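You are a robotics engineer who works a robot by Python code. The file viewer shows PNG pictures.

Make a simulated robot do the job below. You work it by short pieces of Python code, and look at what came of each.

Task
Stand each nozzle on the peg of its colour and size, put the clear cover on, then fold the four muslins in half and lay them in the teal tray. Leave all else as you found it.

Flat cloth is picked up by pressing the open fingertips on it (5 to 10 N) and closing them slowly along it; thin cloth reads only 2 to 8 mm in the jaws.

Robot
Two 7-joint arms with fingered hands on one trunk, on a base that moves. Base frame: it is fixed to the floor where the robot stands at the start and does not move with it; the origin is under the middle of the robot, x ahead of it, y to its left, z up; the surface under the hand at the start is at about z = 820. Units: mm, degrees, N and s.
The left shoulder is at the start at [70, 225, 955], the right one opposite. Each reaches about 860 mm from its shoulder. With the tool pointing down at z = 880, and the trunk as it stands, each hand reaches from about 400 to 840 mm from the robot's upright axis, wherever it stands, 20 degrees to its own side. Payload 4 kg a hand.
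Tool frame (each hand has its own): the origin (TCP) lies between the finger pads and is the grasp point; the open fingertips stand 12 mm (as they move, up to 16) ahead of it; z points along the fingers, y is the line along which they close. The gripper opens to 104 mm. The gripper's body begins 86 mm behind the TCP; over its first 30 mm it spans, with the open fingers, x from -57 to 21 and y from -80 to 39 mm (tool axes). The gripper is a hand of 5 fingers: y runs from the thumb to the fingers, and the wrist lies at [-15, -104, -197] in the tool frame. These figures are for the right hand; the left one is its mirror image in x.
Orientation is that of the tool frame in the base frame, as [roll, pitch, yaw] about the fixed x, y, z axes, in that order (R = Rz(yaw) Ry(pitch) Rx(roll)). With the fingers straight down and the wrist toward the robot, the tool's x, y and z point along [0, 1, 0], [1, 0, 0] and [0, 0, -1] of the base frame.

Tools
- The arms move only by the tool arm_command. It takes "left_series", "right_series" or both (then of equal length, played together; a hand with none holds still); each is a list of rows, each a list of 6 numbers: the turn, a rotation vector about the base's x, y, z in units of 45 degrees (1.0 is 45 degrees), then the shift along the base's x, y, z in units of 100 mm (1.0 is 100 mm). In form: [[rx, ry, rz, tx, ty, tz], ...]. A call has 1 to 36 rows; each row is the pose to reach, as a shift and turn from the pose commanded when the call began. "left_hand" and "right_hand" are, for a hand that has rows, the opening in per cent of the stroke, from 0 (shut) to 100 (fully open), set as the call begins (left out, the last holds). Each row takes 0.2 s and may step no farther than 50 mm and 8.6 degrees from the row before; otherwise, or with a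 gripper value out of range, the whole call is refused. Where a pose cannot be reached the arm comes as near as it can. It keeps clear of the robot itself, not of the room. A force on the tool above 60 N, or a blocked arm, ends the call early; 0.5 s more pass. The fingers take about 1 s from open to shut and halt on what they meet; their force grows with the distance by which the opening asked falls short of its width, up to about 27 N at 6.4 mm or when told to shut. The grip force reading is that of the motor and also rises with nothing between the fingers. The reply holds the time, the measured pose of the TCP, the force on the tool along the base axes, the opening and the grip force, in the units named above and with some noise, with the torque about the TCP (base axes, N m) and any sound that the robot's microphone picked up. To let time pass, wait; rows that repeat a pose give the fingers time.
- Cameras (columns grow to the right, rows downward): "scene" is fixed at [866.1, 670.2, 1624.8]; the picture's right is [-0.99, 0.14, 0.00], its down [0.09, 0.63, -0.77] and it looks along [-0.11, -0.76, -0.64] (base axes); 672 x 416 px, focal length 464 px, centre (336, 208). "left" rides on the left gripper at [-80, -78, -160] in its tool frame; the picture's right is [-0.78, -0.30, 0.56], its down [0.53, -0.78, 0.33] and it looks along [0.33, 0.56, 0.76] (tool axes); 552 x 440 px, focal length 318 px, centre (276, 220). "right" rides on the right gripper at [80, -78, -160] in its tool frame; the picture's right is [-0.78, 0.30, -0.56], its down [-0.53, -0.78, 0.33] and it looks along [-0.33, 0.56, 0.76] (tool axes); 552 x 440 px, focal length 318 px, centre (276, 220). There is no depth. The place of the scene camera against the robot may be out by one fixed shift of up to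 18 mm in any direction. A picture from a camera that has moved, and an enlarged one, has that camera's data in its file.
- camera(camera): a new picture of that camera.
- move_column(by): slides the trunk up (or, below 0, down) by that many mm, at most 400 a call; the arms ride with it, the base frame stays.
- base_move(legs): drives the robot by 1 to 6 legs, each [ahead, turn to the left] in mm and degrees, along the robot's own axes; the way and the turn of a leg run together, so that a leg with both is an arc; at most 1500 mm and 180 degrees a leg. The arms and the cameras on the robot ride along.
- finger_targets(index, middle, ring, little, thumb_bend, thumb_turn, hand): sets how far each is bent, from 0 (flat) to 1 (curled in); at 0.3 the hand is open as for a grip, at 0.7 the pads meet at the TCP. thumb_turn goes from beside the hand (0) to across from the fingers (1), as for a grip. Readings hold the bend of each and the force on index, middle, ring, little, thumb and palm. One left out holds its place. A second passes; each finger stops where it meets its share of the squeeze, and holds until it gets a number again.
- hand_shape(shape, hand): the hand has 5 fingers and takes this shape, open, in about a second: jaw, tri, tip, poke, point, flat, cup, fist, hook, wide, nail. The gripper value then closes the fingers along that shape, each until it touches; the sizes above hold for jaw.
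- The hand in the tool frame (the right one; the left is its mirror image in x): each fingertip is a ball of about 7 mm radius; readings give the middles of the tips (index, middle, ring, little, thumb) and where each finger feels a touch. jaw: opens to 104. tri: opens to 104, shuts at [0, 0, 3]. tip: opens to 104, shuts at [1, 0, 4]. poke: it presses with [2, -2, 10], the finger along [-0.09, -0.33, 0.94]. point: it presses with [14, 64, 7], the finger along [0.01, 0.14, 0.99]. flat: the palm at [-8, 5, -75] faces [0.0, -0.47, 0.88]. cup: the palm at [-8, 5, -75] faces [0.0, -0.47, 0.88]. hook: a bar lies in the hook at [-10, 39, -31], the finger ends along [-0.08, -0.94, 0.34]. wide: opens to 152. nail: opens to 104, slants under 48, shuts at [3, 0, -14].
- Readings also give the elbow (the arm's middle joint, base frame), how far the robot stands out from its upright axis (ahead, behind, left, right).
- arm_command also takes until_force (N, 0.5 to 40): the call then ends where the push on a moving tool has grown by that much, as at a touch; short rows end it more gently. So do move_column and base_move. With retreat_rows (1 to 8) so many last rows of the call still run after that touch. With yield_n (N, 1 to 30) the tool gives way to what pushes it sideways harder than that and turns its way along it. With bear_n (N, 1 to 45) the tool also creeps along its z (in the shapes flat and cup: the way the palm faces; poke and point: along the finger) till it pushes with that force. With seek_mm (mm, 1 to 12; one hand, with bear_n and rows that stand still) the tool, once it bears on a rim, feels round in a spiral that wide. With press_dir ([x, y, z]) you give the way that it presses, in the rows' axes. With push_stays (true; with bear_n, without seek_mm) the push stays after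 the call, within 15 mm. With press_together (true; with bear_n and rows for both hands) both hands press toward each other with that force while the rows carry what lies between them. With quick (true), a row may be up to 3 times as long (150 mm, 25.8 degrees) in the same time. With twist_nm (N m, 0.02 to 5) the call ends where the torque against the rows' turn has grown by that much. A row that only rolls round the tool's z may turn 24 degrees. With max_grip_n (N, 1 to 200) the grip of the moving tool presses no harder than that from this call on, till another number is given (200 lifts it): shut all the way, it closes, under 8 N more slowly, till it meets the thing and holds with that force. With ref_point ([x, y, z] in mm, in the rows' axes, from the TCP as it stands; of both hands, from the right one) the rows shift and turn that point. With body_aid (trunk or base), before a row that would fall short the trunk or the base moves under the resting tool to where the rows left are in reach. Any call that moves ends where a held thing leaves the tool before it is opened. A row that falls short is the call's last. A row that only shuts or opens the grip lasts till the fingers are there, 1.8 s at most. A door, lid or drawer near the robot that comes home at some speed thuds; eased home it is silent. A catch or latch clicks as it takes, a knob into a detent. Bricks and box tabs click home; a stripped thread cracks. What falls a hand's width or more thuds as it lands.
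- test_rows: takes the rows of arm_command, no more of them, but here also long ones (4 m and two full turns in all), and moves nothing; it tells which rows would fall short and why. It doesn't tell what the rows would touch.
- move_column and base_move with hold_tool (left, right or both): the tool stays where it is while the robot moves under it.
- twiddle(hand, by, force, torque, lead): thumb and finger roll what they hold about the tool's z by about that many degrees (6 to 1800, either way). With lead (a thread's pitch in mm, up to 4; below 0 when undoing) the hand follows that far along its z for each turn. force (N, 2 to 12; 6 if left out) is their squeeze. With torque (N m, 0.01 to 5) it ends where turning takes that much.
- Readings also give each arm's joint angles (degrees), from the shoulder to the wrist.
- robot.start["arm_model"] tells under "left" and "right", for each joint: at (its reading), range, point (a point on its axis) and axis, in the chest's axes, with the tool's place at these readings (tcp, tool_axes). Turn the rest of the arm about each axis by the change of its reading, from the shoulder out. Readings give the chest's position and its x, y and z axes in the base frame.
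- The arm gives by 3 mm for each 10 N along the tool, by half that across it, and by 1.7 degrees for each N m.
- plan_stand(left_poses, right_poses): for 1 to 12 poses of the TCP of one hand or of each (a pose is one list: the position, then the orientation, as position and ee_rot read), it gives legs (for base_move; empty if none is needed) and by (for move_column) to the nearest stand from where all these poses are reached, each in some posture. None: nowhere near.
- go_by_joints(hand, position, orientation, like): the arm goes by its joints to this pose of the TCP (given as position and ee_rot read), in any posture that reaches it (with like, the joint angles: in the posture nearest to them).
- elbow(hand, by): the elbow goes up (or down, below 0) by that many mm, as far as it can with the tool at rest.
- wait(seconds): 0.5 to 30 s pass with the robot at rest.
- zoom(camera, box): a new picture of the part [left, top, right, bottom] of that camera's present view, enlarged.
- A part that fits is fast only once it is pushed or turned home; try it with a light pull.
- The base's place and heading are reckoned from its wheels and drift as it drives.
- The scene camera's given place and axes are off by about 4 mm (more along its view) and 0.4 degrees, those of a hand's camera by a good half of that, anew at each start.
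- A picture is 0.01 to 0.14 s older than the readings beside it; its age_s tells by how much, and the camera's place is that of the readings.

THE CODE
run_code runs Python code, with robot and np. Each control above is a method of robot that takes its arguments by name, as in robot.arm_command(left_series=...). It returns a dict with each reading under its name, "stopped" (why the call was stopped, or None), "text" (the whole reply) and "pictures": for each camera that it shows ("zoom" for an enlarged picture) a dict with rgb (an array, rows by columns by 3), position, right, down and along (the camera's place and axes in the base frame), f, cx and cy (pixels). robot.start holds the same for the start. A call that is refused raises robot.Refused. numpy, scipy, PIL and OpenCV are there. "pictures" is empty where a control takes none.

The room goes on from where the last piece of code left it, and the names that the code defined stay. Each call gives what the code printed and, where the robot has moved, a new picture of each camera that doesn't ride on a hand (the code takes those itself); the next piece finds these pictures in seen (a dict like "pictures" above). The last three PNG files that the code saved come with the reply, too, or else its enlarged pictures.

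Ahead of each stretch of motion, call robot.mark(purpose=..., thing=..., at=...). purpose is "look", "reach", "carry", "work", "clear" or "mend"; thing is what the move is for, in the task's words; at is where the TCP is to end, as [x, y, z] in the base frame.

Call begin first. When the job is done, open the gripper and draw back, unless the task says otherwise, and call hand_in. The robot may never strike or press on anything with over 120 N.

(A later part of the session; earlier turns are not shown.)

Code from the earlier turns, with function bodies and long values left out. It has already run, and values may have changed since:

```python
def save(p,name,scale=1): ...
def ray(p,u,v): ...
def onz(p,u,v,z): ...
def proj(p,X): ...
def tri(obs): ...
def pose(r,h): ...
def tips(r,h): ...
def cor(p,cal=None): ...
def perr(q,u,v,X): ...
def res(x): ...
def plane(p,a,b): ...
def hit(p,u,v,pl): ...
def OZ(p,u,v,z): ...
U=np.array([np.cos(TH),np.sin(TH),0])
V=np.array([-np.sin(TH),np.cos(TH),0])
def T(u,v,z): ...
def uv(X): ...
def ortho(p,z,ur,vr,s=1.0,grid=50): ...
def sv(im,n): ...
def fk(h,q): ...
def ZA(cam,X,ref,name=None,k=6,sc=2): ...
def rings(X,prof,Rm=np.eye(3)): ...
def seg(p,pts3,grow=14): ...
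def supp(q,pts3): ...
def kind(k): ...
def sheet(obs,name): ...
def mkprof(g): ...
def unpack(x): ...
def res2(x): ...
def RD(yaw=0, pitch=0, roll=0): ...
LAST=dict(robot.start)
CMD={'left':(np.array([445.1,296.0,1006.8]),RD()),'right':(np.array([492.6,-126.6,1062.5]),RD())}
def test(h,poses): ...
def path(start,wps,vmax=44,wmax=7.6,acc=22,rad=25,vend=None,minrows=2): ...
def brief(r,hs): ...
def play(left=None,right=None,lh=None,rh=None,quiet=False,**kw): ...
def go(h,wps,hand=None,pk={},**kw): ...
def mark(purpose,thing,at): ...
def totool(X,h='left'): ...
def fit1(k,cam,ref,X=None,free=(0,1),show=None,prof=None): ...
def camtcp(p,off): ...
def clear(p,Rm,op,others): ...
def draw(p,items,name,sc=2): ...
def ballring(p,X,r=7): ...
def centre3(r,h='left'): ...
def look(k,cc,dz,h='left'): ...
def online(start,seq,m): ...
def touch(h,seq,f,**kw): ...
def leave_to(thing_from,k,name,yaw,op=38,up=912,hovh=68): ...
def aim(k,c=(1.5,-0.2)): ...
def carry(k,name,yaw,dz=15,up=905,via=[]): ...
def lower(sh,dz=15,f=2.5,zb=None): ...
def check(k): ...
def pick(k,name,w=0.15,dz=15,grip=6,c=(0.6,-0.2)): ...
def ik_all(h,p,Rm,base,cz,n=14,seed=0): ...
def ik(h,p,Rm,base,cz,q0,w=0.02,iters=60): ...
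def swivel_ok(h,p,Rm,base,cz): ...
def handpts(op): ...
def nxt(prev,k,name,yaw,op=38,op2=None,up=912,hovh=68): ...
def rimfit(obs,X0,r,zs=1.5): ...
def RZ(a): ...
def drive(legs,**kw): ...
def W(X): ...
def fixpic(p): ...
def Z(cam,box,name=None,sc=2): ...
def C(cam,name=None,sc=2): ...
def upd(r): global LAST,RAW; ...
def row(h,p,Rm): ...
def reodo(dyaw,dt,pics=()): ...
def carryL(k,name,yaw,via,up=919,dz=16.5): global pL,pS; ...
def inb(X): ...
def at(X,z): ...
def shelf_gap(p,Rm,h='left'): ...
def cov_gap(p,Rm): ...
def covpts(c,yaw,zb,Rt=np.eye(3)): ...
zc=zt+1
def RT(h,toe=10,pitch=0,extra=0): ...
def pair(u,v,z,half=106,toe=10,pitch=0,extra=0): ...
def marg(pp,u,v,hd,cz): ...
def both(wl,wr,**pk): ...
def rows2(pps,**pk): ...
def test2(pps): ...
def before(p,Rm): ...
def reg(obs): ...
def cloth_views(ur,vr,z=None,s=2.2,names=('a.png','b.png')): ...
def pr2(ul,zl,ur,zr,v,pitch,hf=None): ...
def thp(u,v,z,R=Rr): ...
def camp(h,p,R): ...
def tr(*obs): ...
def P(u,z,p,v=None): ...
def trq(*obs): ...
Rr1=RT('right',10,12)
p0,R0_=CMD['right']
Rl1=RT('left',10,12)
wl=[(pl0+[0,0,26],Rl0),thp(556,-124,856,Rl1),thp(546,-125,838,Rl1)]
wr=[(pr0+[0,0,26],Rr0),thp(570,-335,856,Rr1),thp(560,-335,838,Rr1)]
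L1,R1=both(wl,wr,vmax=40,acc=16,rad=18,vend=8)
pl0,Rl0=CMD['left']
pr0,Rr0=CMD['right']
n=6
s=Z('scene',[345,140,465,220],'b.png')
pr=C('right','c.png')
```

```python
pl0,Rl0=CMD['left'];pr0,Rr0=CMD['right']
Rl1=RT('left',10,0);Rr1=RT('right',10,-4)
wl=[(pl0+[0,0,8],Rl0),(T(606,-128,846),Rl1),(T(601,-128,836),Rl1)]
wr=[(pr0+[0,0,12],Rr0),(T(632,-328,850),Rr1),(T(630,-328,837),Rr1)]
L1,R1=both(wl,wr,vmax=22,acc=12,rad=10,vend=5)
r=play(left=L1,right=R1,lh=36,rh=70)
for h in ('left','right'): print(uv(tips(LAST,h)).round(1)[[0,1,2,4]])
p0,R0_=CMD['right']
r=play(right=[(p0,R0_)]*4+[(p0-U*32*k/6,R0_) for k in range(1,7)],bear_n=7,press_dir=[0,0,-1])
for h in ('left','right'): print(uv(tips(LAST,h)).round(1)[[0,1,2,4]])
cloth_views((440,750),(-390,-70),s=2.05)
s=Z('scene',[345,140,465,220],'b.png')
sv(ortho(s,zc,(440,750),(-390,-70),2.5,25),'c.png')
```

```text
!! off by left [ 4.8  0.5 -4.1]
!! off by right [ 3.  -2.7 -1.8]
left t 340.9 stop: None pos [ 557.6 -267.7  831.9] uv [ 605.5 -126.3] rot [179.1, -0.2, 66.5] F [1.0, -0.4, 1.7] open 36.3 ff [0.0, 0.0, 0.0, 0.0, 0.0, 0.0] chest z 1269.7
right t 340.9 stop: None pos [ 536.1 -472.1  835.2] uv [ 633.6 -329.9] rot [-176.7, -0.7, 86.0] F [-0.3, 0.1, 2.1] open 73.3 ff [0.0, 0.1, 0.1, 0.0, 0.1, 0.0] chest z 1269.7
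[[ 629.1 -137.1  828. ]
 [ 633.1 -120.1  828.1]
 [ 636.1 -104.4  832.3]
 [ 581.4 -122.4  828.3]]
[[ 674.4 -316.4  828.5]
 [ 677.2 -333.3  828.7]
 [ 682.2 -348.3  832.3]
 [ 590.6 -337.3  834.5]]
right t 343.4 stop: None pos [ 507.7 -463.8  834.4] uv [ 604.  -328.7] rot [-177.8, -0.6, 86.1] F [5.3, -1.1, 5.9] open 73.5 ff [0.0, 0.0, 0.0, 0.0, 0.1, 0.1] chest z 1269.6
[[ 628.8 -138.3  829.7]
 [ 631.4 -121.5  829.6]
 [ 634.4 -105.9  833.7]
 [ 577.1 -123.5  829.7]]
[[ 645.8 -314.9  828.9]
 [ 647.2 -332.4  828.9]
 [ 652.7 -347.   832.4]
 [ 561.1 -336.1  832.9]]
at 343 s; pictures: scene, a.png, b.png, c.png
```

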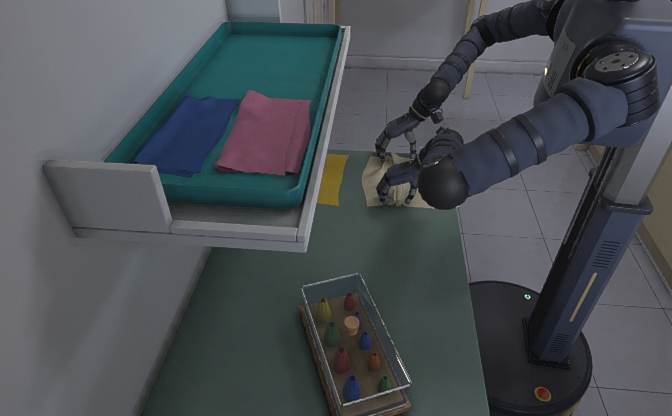

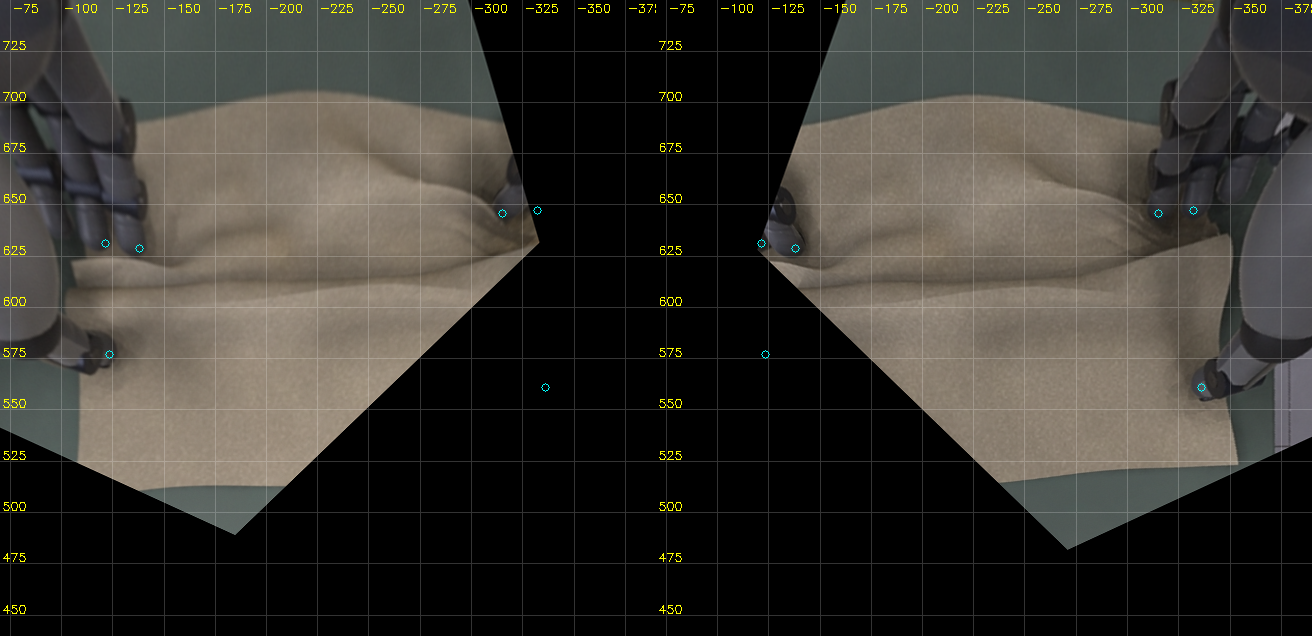

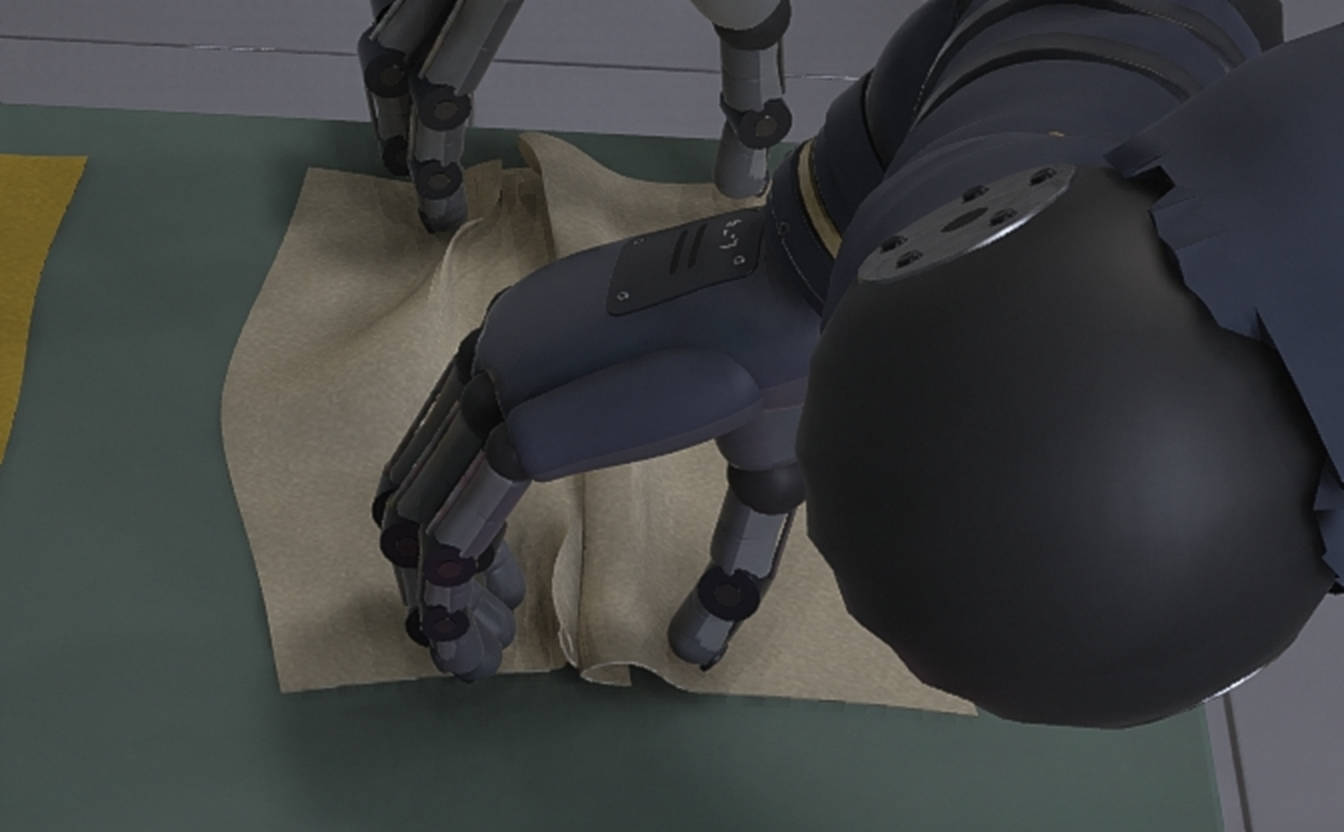

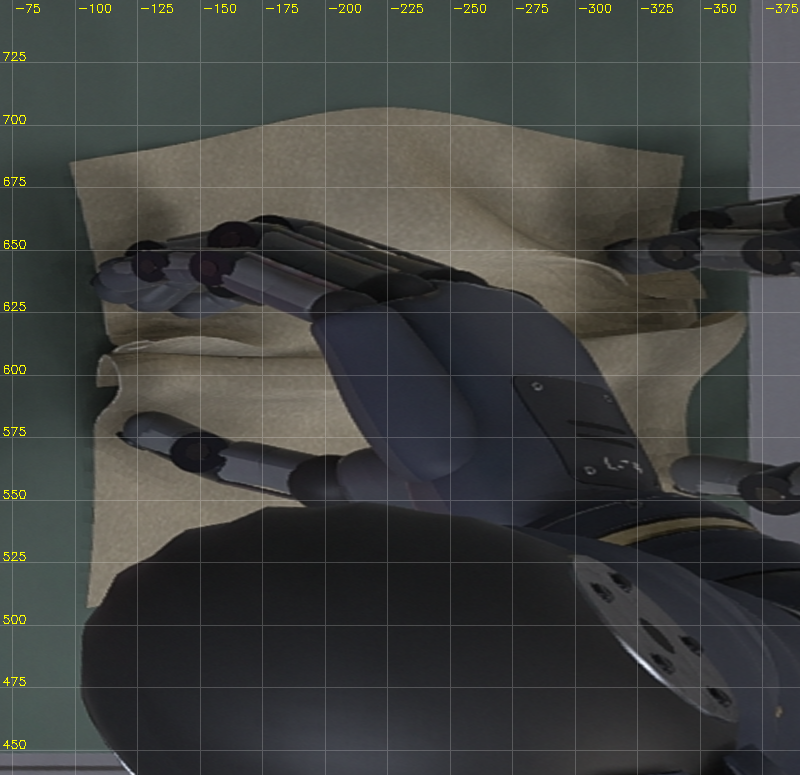

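```python
r=play(left=[CMD['left']]*6,lh=0,bear_n=2.5,max_grip_n=12)
print(uv(tips(LAST,'left')).round(1)[[0,1,4]])
pl0,Rl0=CMD['left']
r=play(left=[(pl0+[0,0,z],Rl0) for z in (6,14,22)],max_grip_n=16)
cloth_views((440,750),(-390,-70),s=2.05)
s=Z('scene',[345,140,465,220],'b.png')
sv(ortho(s,zc,(440,750),(-390,-70),2.5,25),'c.png')
```

```text
left t 345.3 stop: None pos [ 557.  -268.   833.9] uv [ 605.  -126.8] rot [179.1, -0.1, 66.3] F [2.8, -1.5, 4.1] open 0.0 ff [0.1, 0.1, 0.0, 0.0, 0.1, 0.0] chest z 1269.3
[[ 608.4 -135.3  829.1]
 [ 611.1 -116.9  829.6]
 [ 593.8 -126.9  829.4]]
left t 346.4 stop: None pos [ 556.  -266.6  854.6] uv [ 603.7 -125.6] rot [179.3, -0.2, 66.3] F [1.0, -0.1, -0.4] open 0.0 ff [0.0, 0.1, 0.1, 0.0, 0.1, 0.0] chest z 1269.3
at 347 s; pictures: scene, a.png, b.png, c.png
```

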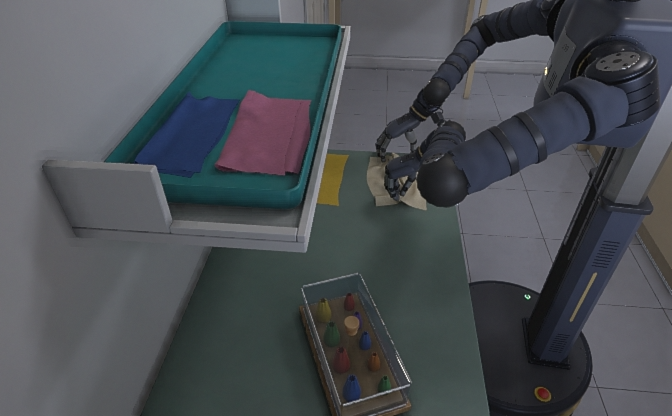

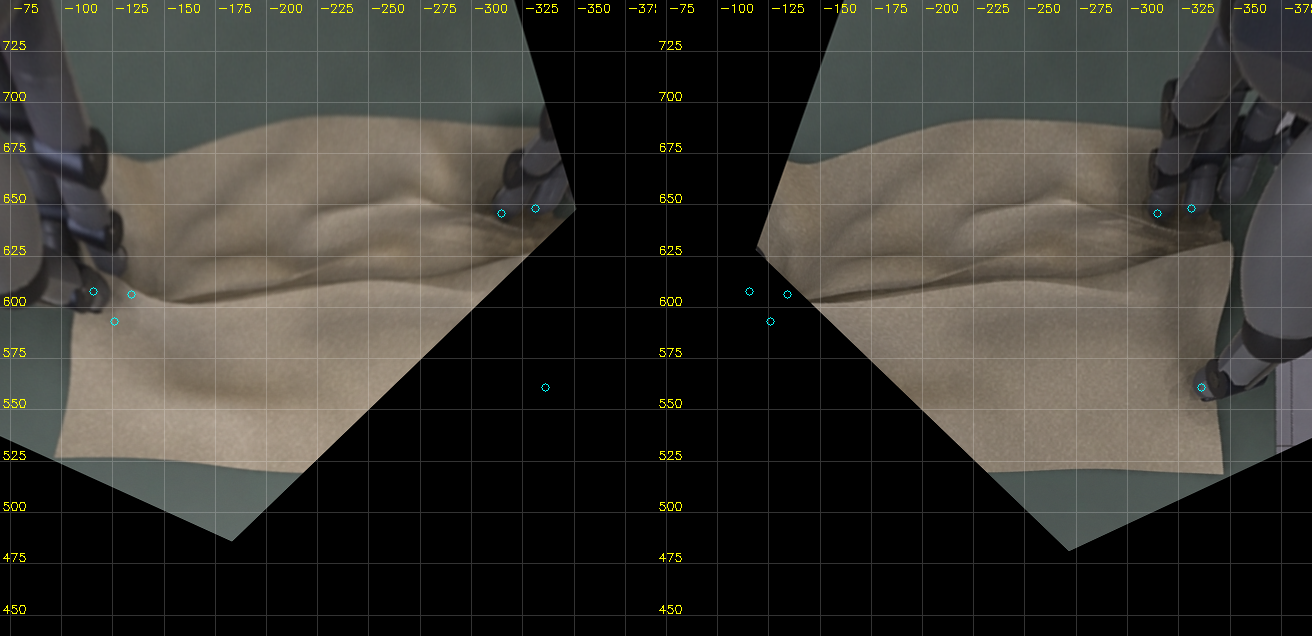

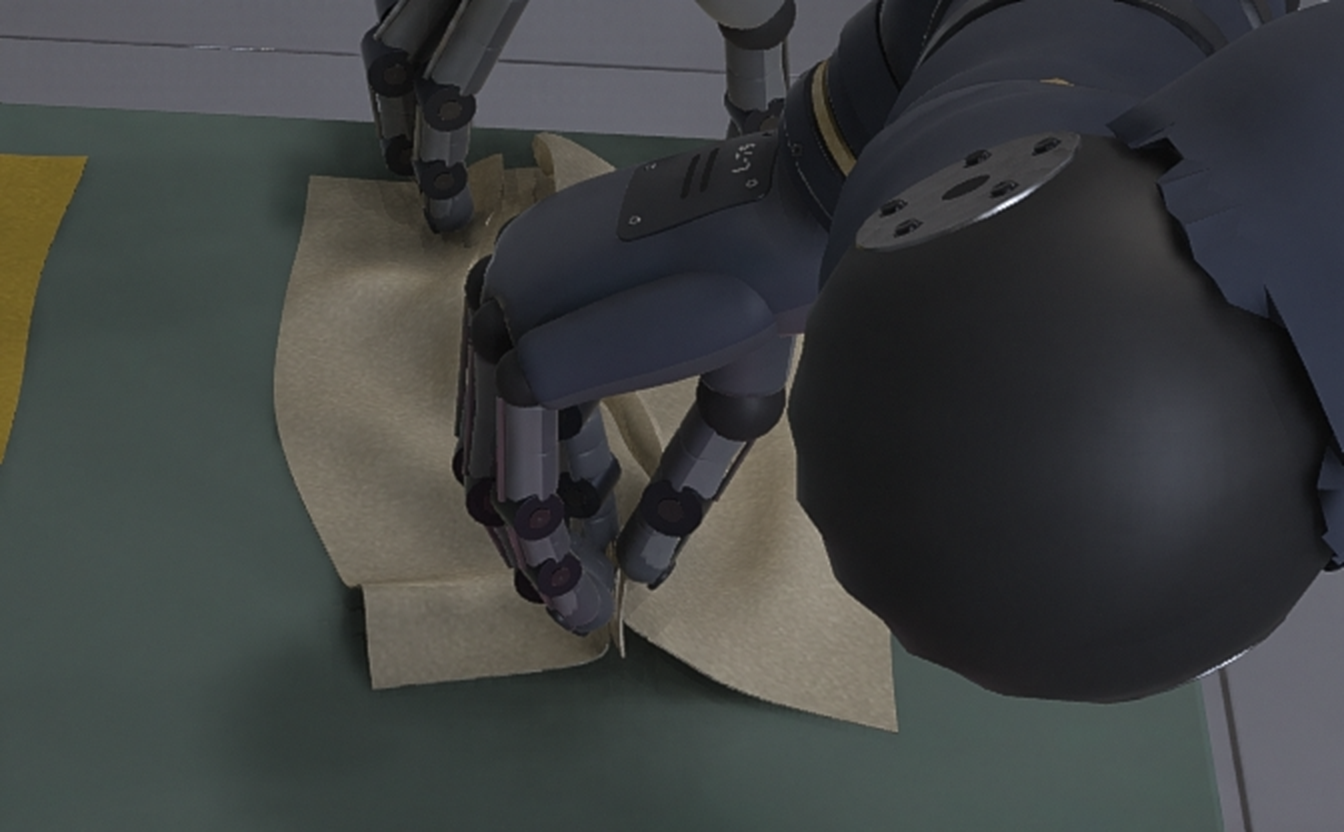

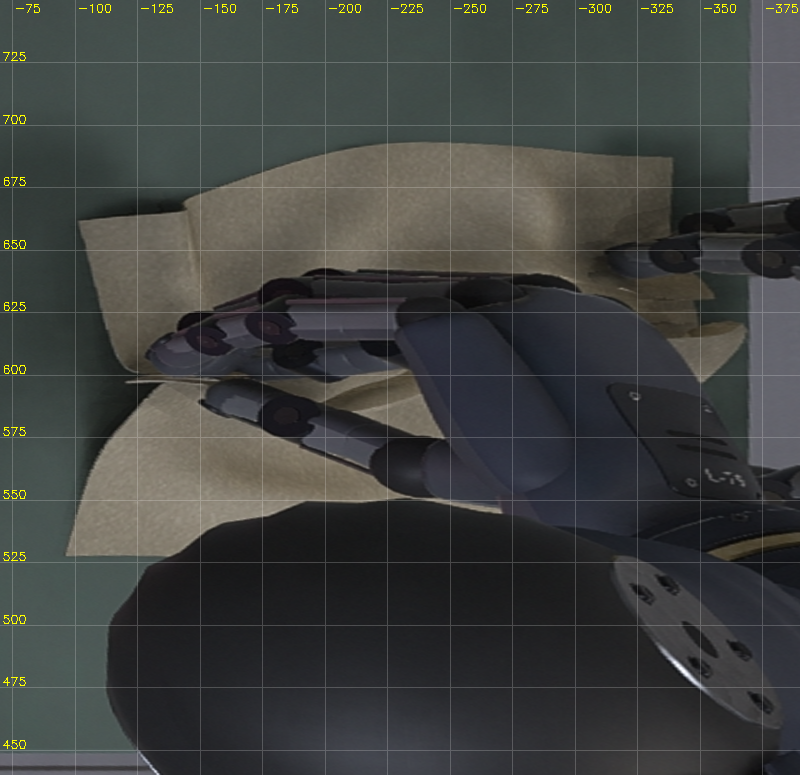

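```python
mark('mend','cream muslin',T(560,-322,840))
p0,R0_=CMD['right']
r=play(right=[(p0,R0_)]*2+[(p0+U*38*k/6,R0_) for k in range(1,7)],bear_n=7,press_dir=[0,0,-1])
print(uv(tips(LAST,'right')).round(1)[[0,1,4]])
pr0,Rr0=CMD['right'];Rr1=RT('right',10,12)
r=go('right',[(pr0+[0,0,16],Rr0),thp(545,-334,846,Rr1),thp(540,-334,833,Rr1)],hand=100,pk=dict(vmax=34,acc=16,rad=12,vend=5))
print(uv(tips(LAST,'right')).round(1)[[0,1,4]])
cloth_views((440,750),(-390,-70),s=2.05)
s=Z('scene',[345,140,465,220],'b.png')
```

```text
right t 348.6 stop: None pos [ 541.6 -472.7  835.8] uv [ 639.1 -329.2] rot [-177.4, -0.6, 86.0] F [-3.9, 0.6, 8.7] open 74.3 ff [0.0, 0.0, 0.0, 0.1, 0.1, 0.1] chest z 1269.3
[[ 680.  -316.   829.9]
 [ 683.9 -333.2  829.7]
 [ 596.1 -336.6  834.6]]
!! off by right [ 1.1 -1.1 -5. ]
right t 350.2 stop: None pos [ 503.6 -458.4  842.2] uv [ 598.7 -324.4] rot [168.6, 1.9, 85.7] F [-0.2, 0.6, -0.2] open 98.7 ff [0.0, 0.1, 0.0, 0.0, 0.0, 0.0] chest z 1269.9
[[ 654.  -308.8  850.2]
 [ 658.3 -325.6  850.9]
 [ 541.7 -335.   828.8]]
at 350 s; pictures: scene, a.png, b.png
```

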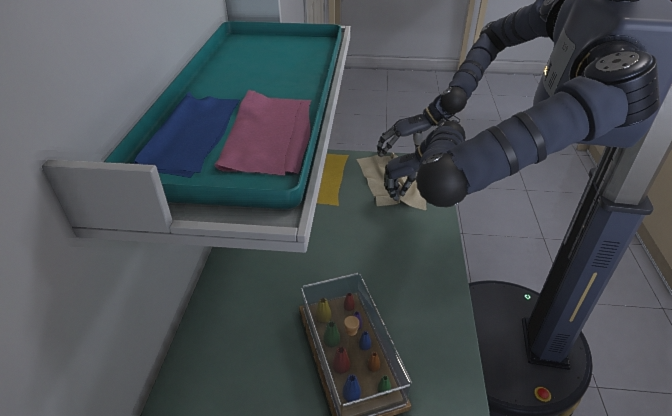

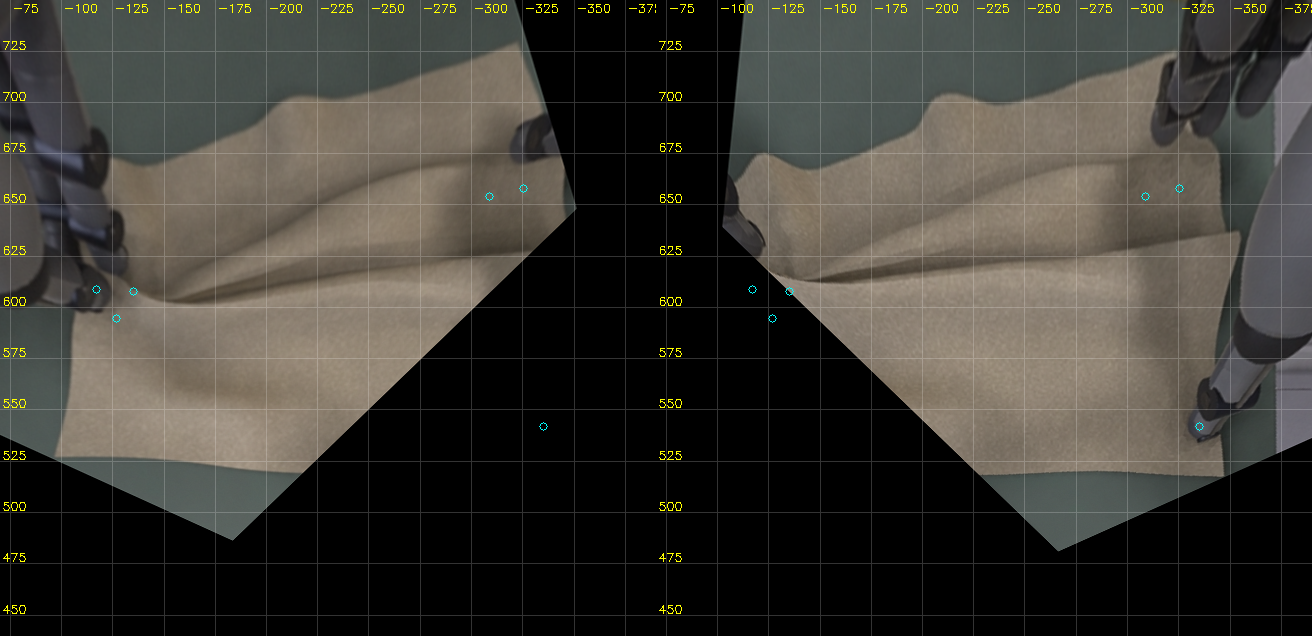

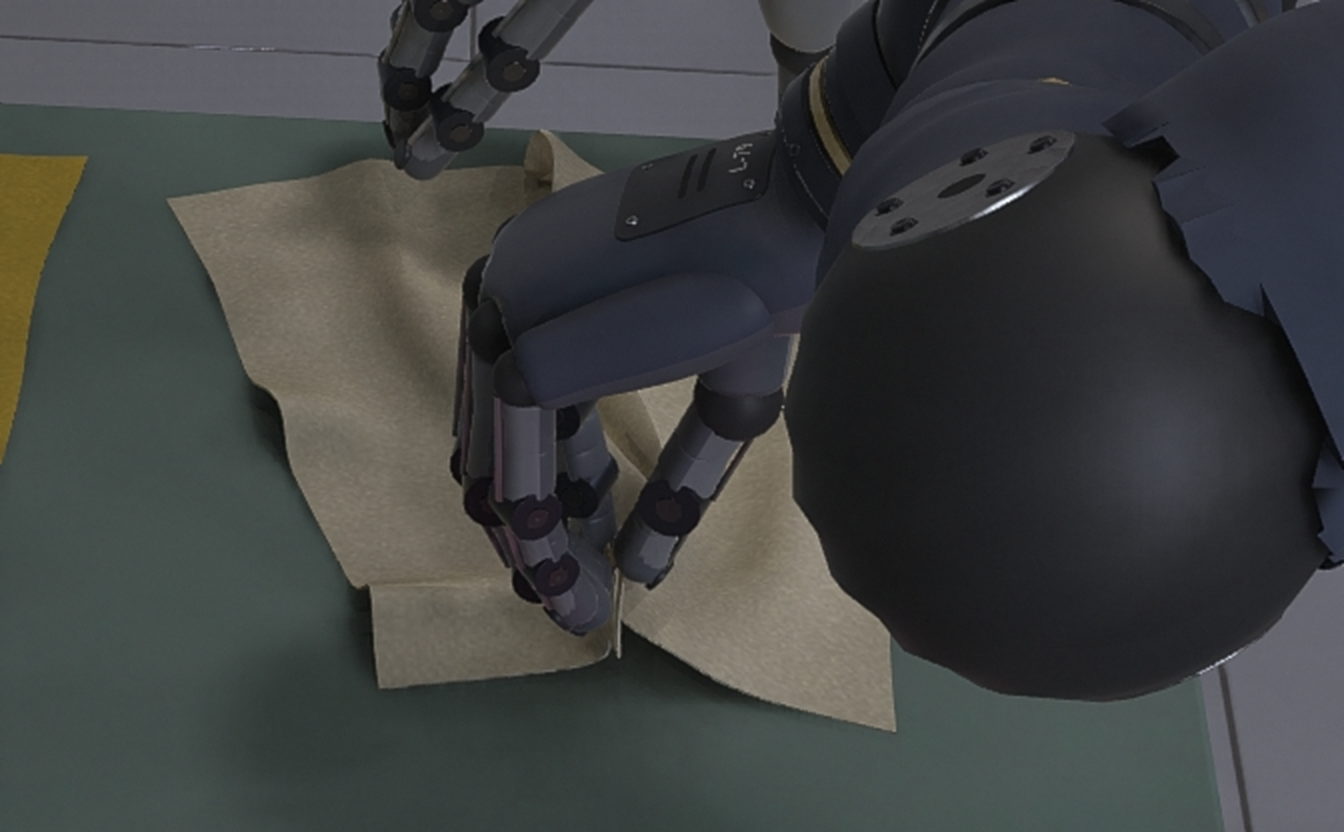

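```python
pr0,Rr0=CMD['right'];Rr1=RT('right',10,-2)
mark('work','cream muslin',T(622,-327,833))
r=go('right',[(pr0+[0,0,14],Rr0),(T(620,-326,858),RT('right',10,0))],hand=60,pk=dict(vmax=26,acc=14,rad=10,vend=8))
r=go('right',[(T(620,-326,837),Rr1)],hand=36,pk=dict(vmax=14,acc=10,vend=5,minrows=3))
print(uv(tips(LAST,'right')).round(1)[[0,1,4]])
p0,R0_=CMD['right']
r=play(right=[(p0,R0_)]*4+[(p0-U*11*k/3,R0_) for k in range(1,4)],bear_n=6,press_dir=[0,0,-1])
print(uv(tips(LAST,'right')).round(1)[[0,1,4]])
cloth_views((440,750),(-390,-70),s=2.05)
s=Z('scene',[365,140,425,180],'b.png')
```

```text
!! off by right [ 0.5 -0.7 -5.3]
right t 351.4 stop: None pos [ 524.4 -465.7  852.7] uv [ 620.7 -326.5] rot [-179.4, -0.2, 86.0] F [-0.4, 0.3, 0.2] open 59.7 ff [0.0, 0.0, 0.0, 0.0, 0.0, 0.0] chest z 1267.8
!! off by right [ 0.4 -1.7 -3.6]
right t 352.5 stop: None pos [ 524.3 -466.7  833.4] uv [ 620.8 -327.5] rot [-177.6, -0.4, 85.9] F [0.5, -0.8, 3.2] open 37.0 ff [0.1, 0.0, 0.0, 0.0, 0.1, 0.1] chest z 1267.9
[[ 642.7 -317.2  829.2]
 [ 648.8 -333.3  828. ]
 [ 596.7 -331.9  831.7]]
right t 354.4 stop: None pos [ 515.9 -463.2  832.9] uv [ 611.8 -326.1] rot [-178.2, -0.2, 85.9] F [3.8, -1.1, 5.7] open 38.9 ff [0.1, 0.0, 0.1, 0.1, 0.0, 0.0] chest z 1267.8
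[[ 635.8 -315.5  828.3]
 [ 641.4 -332.7  828.3]
 [ 586.9 -330.   831.6]]
at 355 s; pictures: scene, a.png, b.png
```

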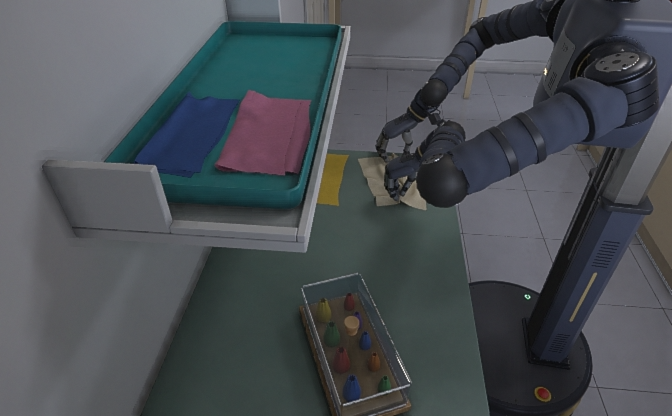

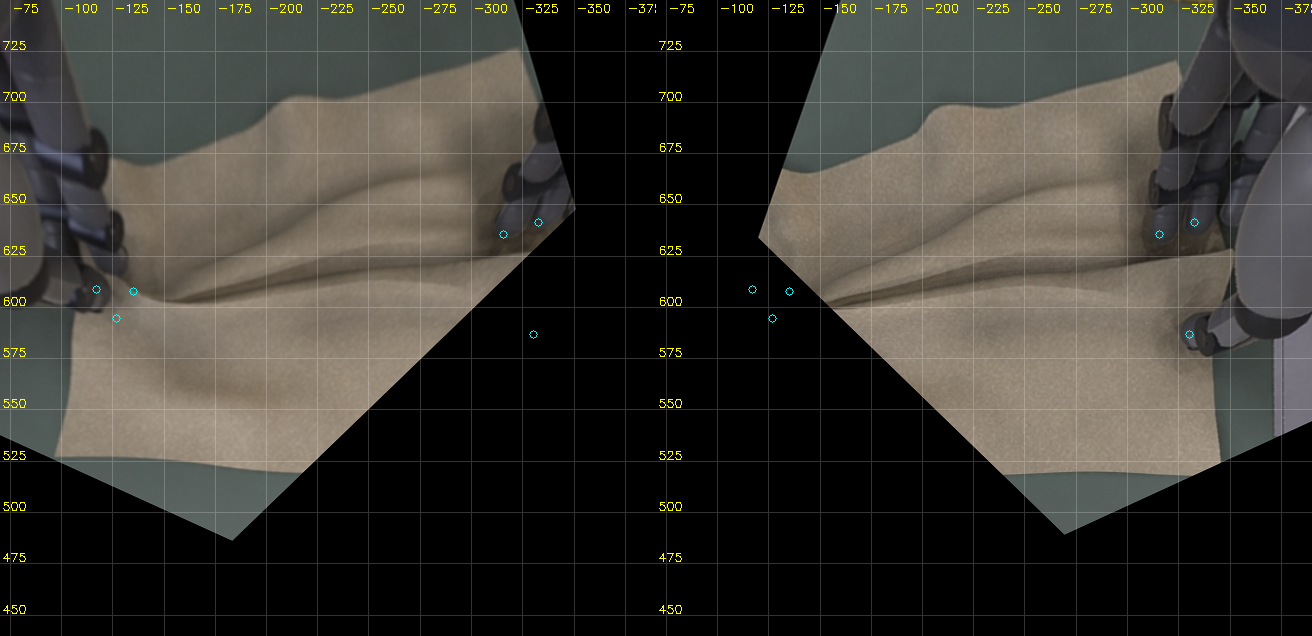

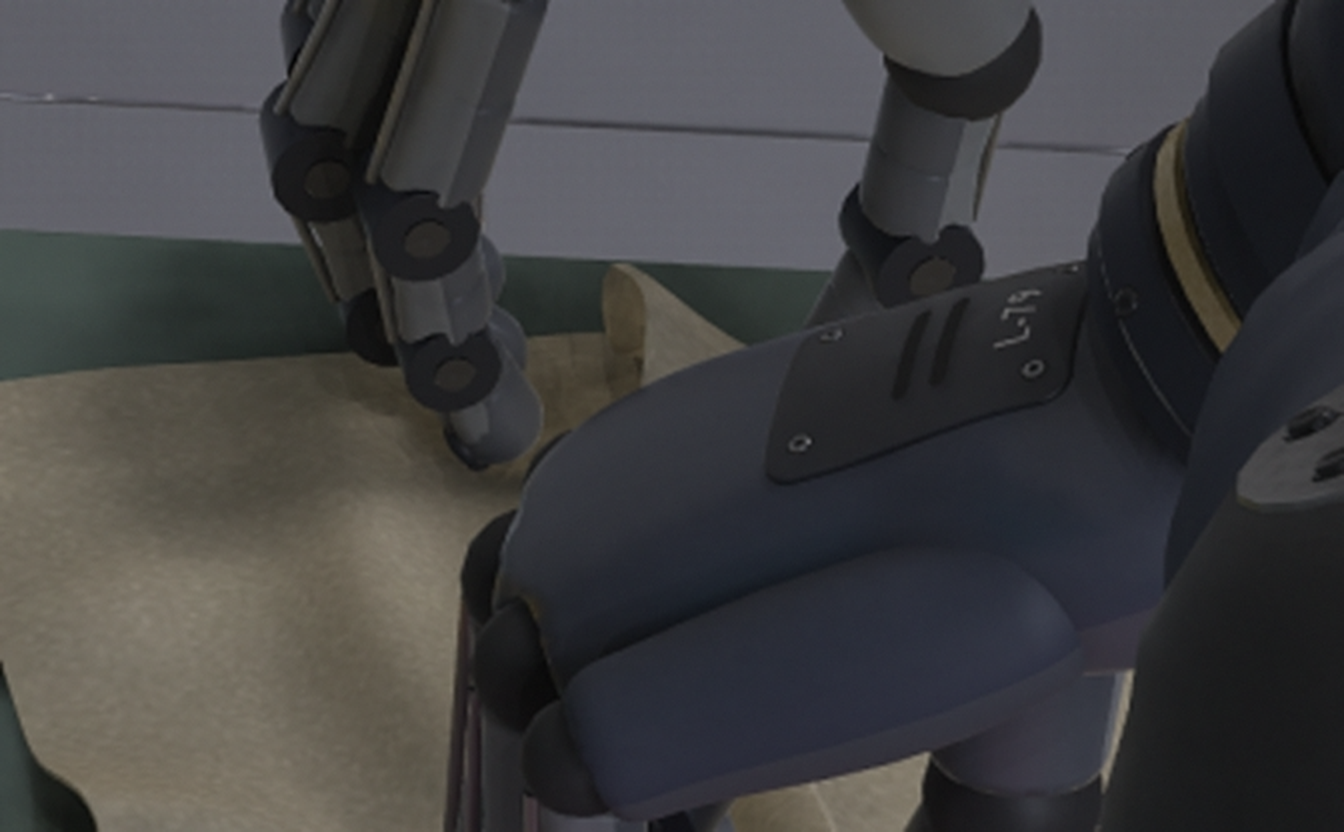

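```python
p0,R0_=CMD['right']
r=play(right=[(p0-U*14*k/3,R0_) for k in range(1,4)],bear_n=7,press_dir=[0,0,-1])
print(uv(tips(LAST,'right')).round(1)[[0,1,4]])
s=Z('scene',[365,140,425,180],'c.png')
p0,R0_=CMD['right']
r=play(right=[(p0+U*d,R0_) for d in (3,7,10,12,12,12,12)],rh=0,bear_n=3.5,max_grip_n=12,press_dir=[0,0,-1])
print(uv(tips(LAST,'right')).round(1)[[0,1,4]])
cloth_views((440,750),(-390,-70),s=2.05)
s=Z('scene',[365,140,425,180],'b.png')
```

```text
right t 355.7 stop: None pos [ 502.1 -461.3  832.5] uv [ 598.  -327.6] rot [-178.2, -0.5, 85.8] F [3.7, -0.8, 7.0] open 39.1 ff [0.0, 0.1, 0.0, 0.0, 0.1, 0.1] chest z 1267.9
[[ 622.5 -316.   827.7]
 [ 625.1 -334.3  828.4]
 [ 573.  -331.4  831.2]]
right t 357.6 stop: None pos [ 510.3 -463.2  831.7] uv [ 606.4 -327.5] rot [-177.6, -0.4, 86.0] F [-2.2, 1.1, 3.4] open 18.8 ff [0.1, 0.0, 0.0, 0.0, 0.1, 0.1] chest z 1268.0
[[ 628.9 -316.9  826.5]
 [ 633.3 -333.6  827.9]
 [ 598.6 -328.4  829.3]]
at 358 s; pictures: scene, c.png, a.png, b.png
```

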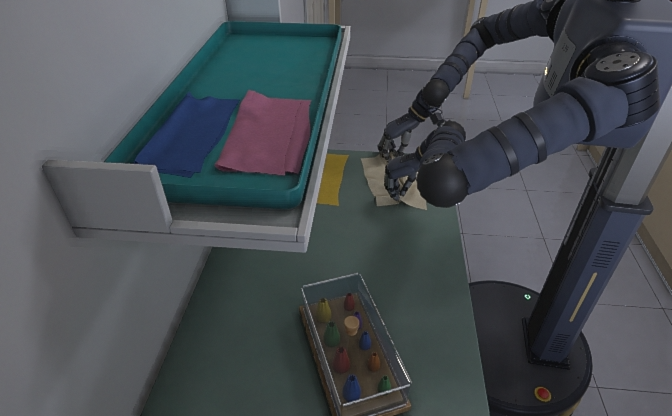

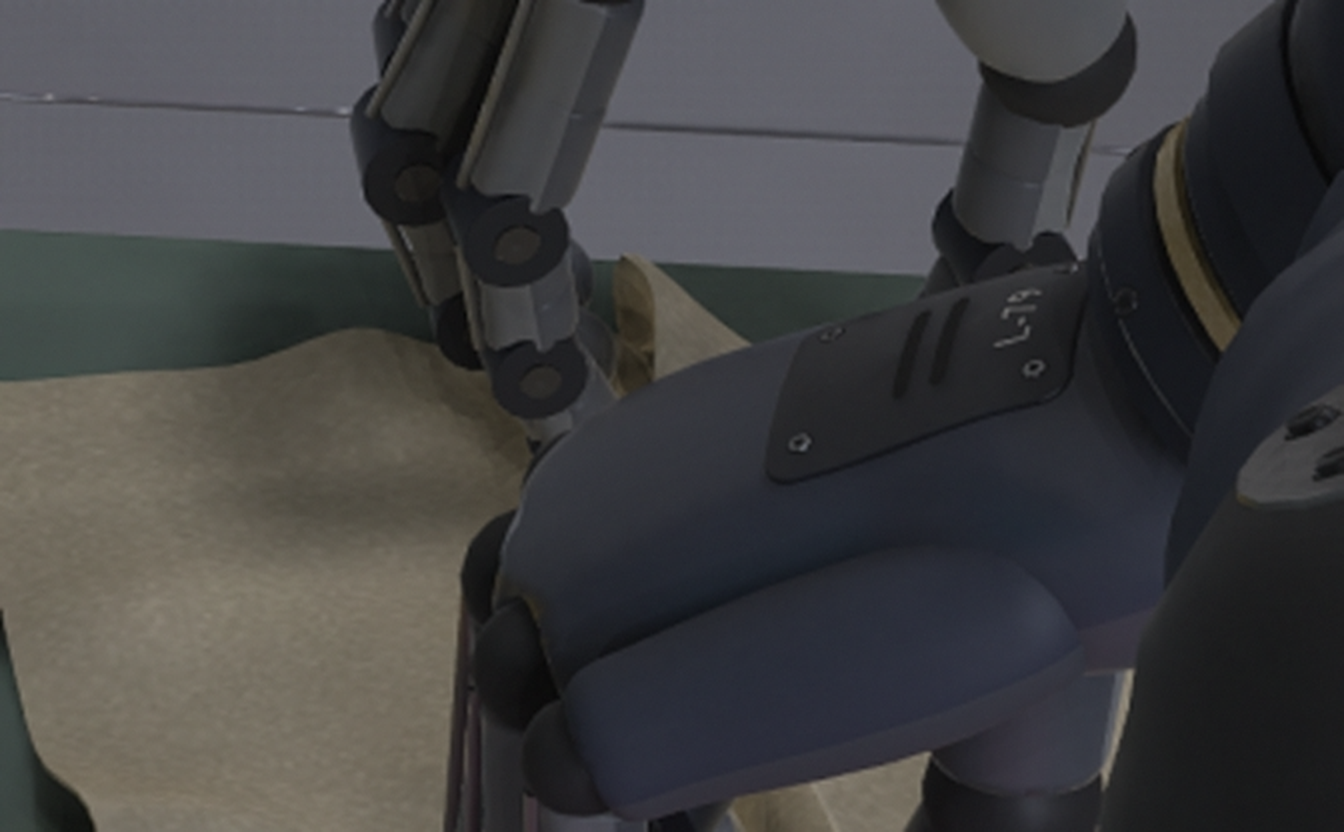

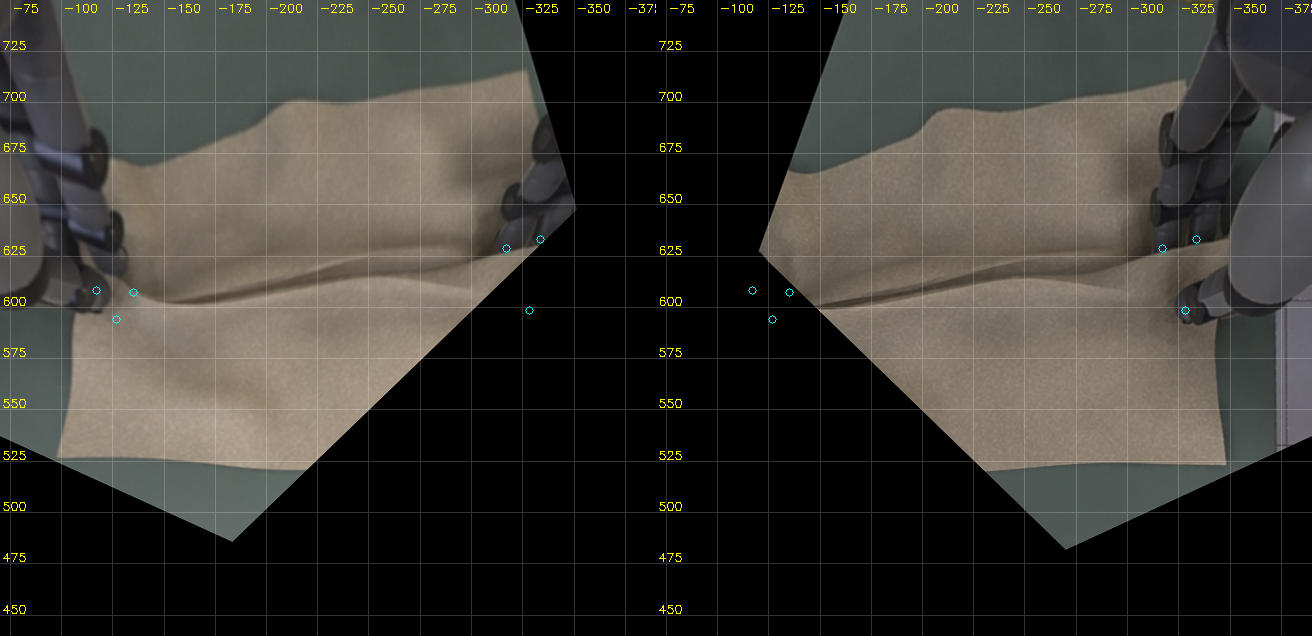

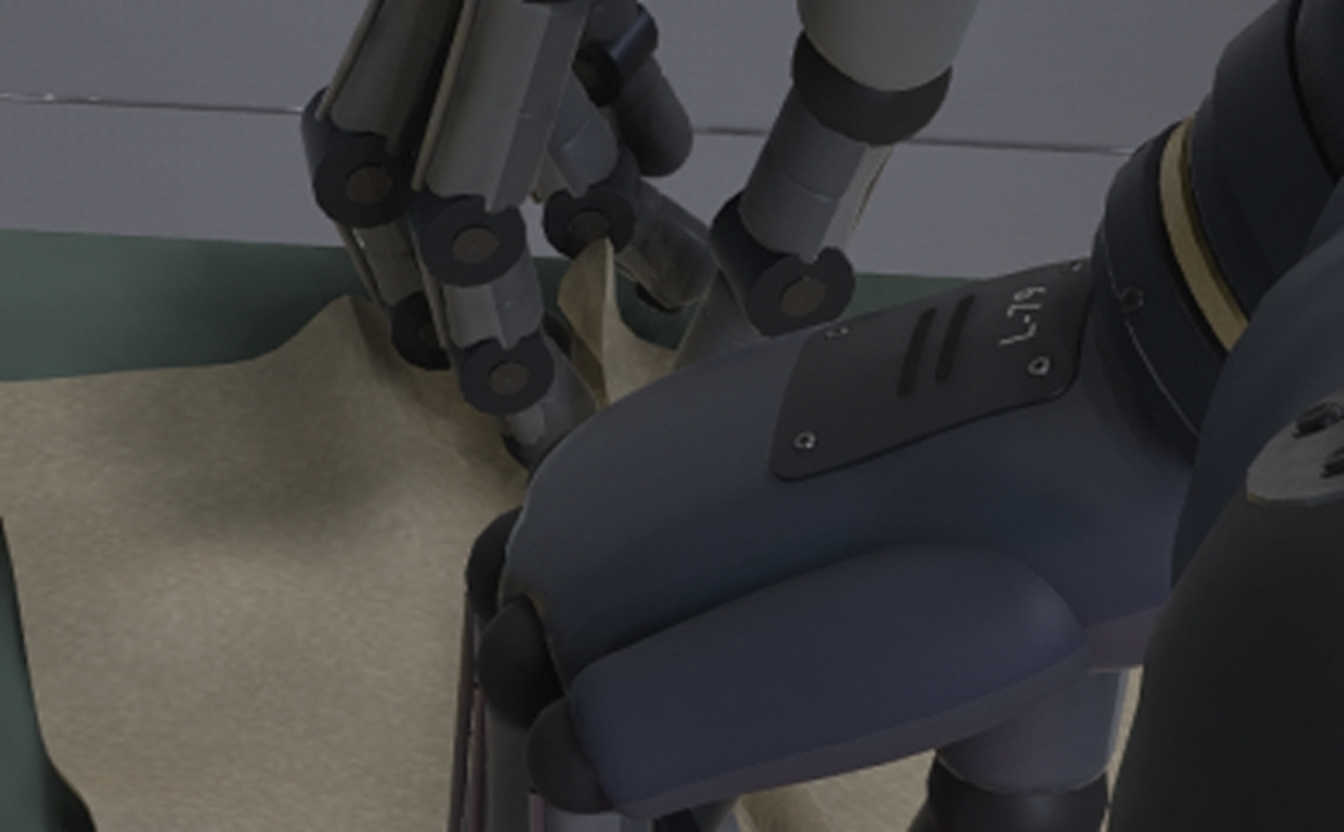

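```python
p0,R0_=CMD['right']
r=play(right=[(p0+U*2,R0_)]*5,rh=0,bear_n=4.5,max_grip_n=24,press_dir=[0,0,-1])
print(uv(tips(LAST,'right')).round(1)[[0,1,4]])
cloth_views((440,750),(-390,-70),s=2.05)
s=Z('scene',[365,140,425,180],'b.png')
```

```text
right t 360.1 stop: None pos [ 512.7 -463.9  832.5] uv [ 608.9 -327.6] rot [-177.6, -0.4, 85.9] F [-3.4, 0.3, 7.0] open 10.7 ff [0.0, 0.1, 0.0, 0.0, 0.1, 0.1] chest z 1268.1
[[ 627.  -318.7  829.2]
 [ 630.  -335.2  828. ]
 [ 617.2 -326.3  832.4]]
at 360 s; pictures: scene, a.png, b.png
```

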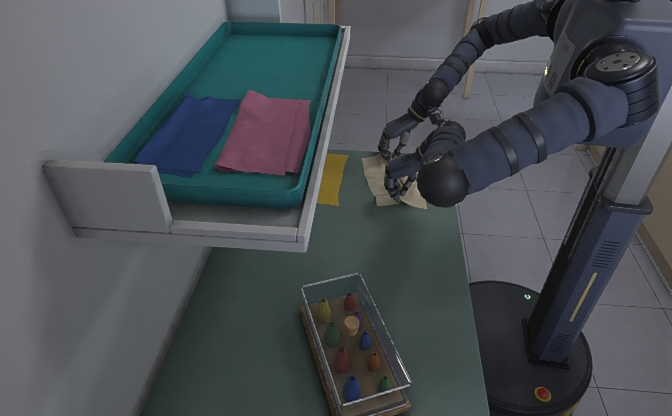

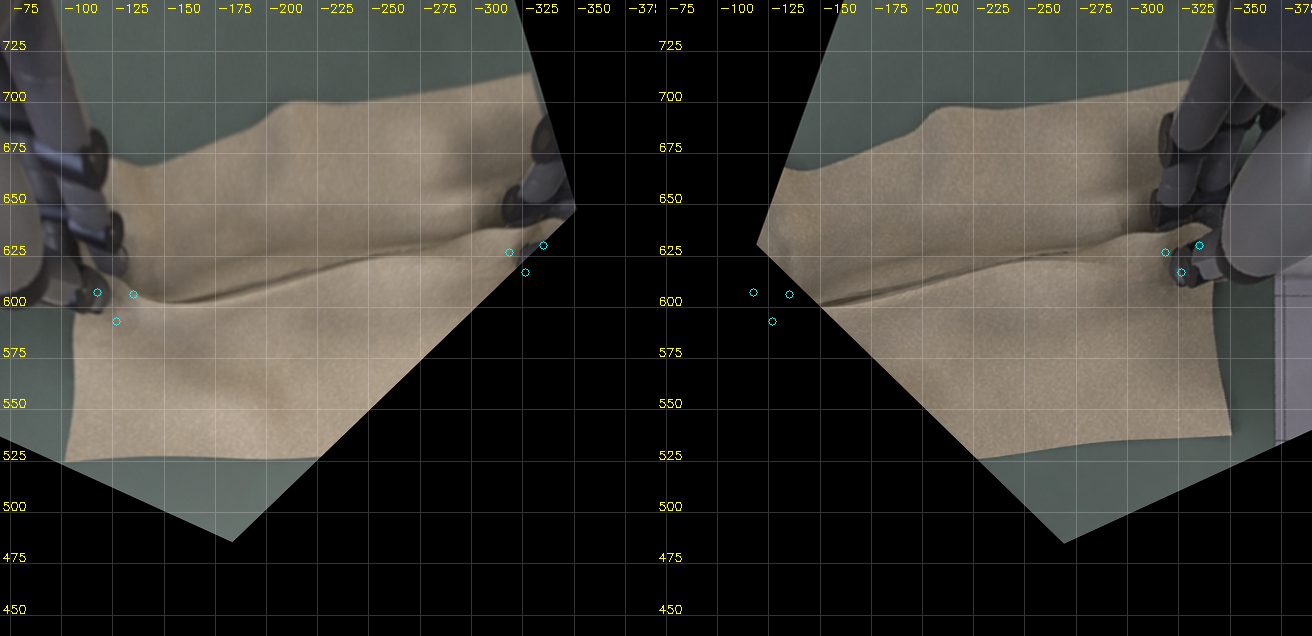

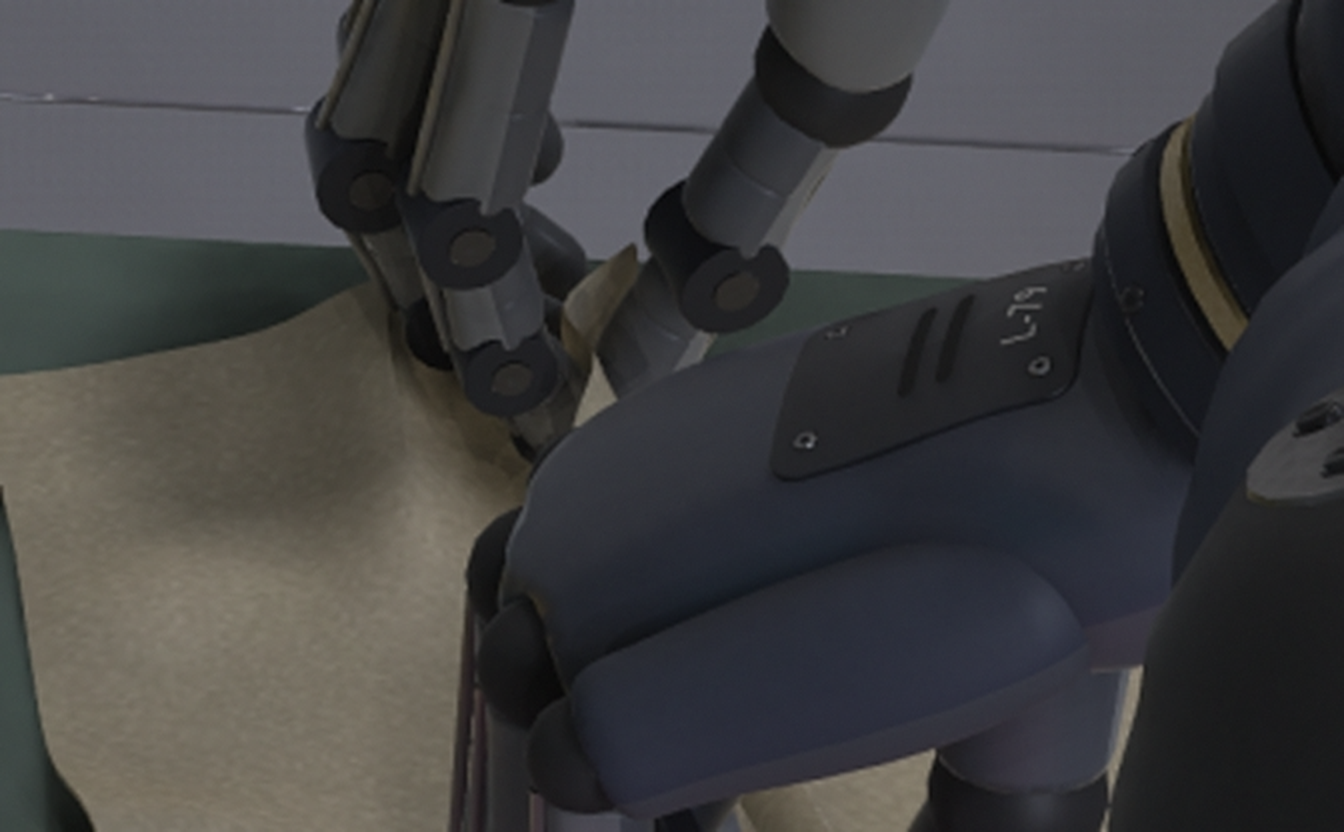

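```python
mark('work','cream muslin',T(606,-126,950))
wl=[(T(605,-126,862),RT('left',10,0)),(T(608,-126,950),RT('left',10,6))]
wr=[(T(607,-328,858),RT('right',10,-1)),(T(604,-329,950),RT('right',10,6))]
L1,R1=both(wl,wr,vmax=25,acc=8,vend=14)
r=play(left=L1,right=R1,max_grip_n=18)
for h in ('left','right'): print(uv(tips(LAST,h)).round(1)[[0,1,4]])
pl=C('left','a.png');pr=C('right','b.png')
ps=Z('scene',[355,130,455,220],'c.png')
```

```text
left t 362.1 stop: None pos [ 561.9 -267.6  949.1] uv [ 609.6 -125.2] rot [174.8, -1.1, 66.0] F [0.4, -0.7, 0.0] open 0.0 ff [0.0, 0.0, 0.0, 0.0, 0.0, 0.0] chest z 1269.0
right t 362.1 stop: None pos [ 508.6 -464.   948.9] uv [ 604.9 -328.7] rot [174.4, 0.9, 86.4] F [-0.2, 0.9, 1.0] open 5.2 ff [0.1, 0.0, 0.1, 0.1, 0.0, 0.0] chest z 1269.0
[[ 609.3 -139.1  944.6]
 [ 613.5 -116.2  944.1]
 [ 603.  -125.8  946. ]]
[[ 624.6 -317.5  947. ]
 [ 625.1 -337.6  947.7]
 [ 613.3 -326.2  950.2]]
at 363 s; pictures: scene, a.png, b.png, c.png
```

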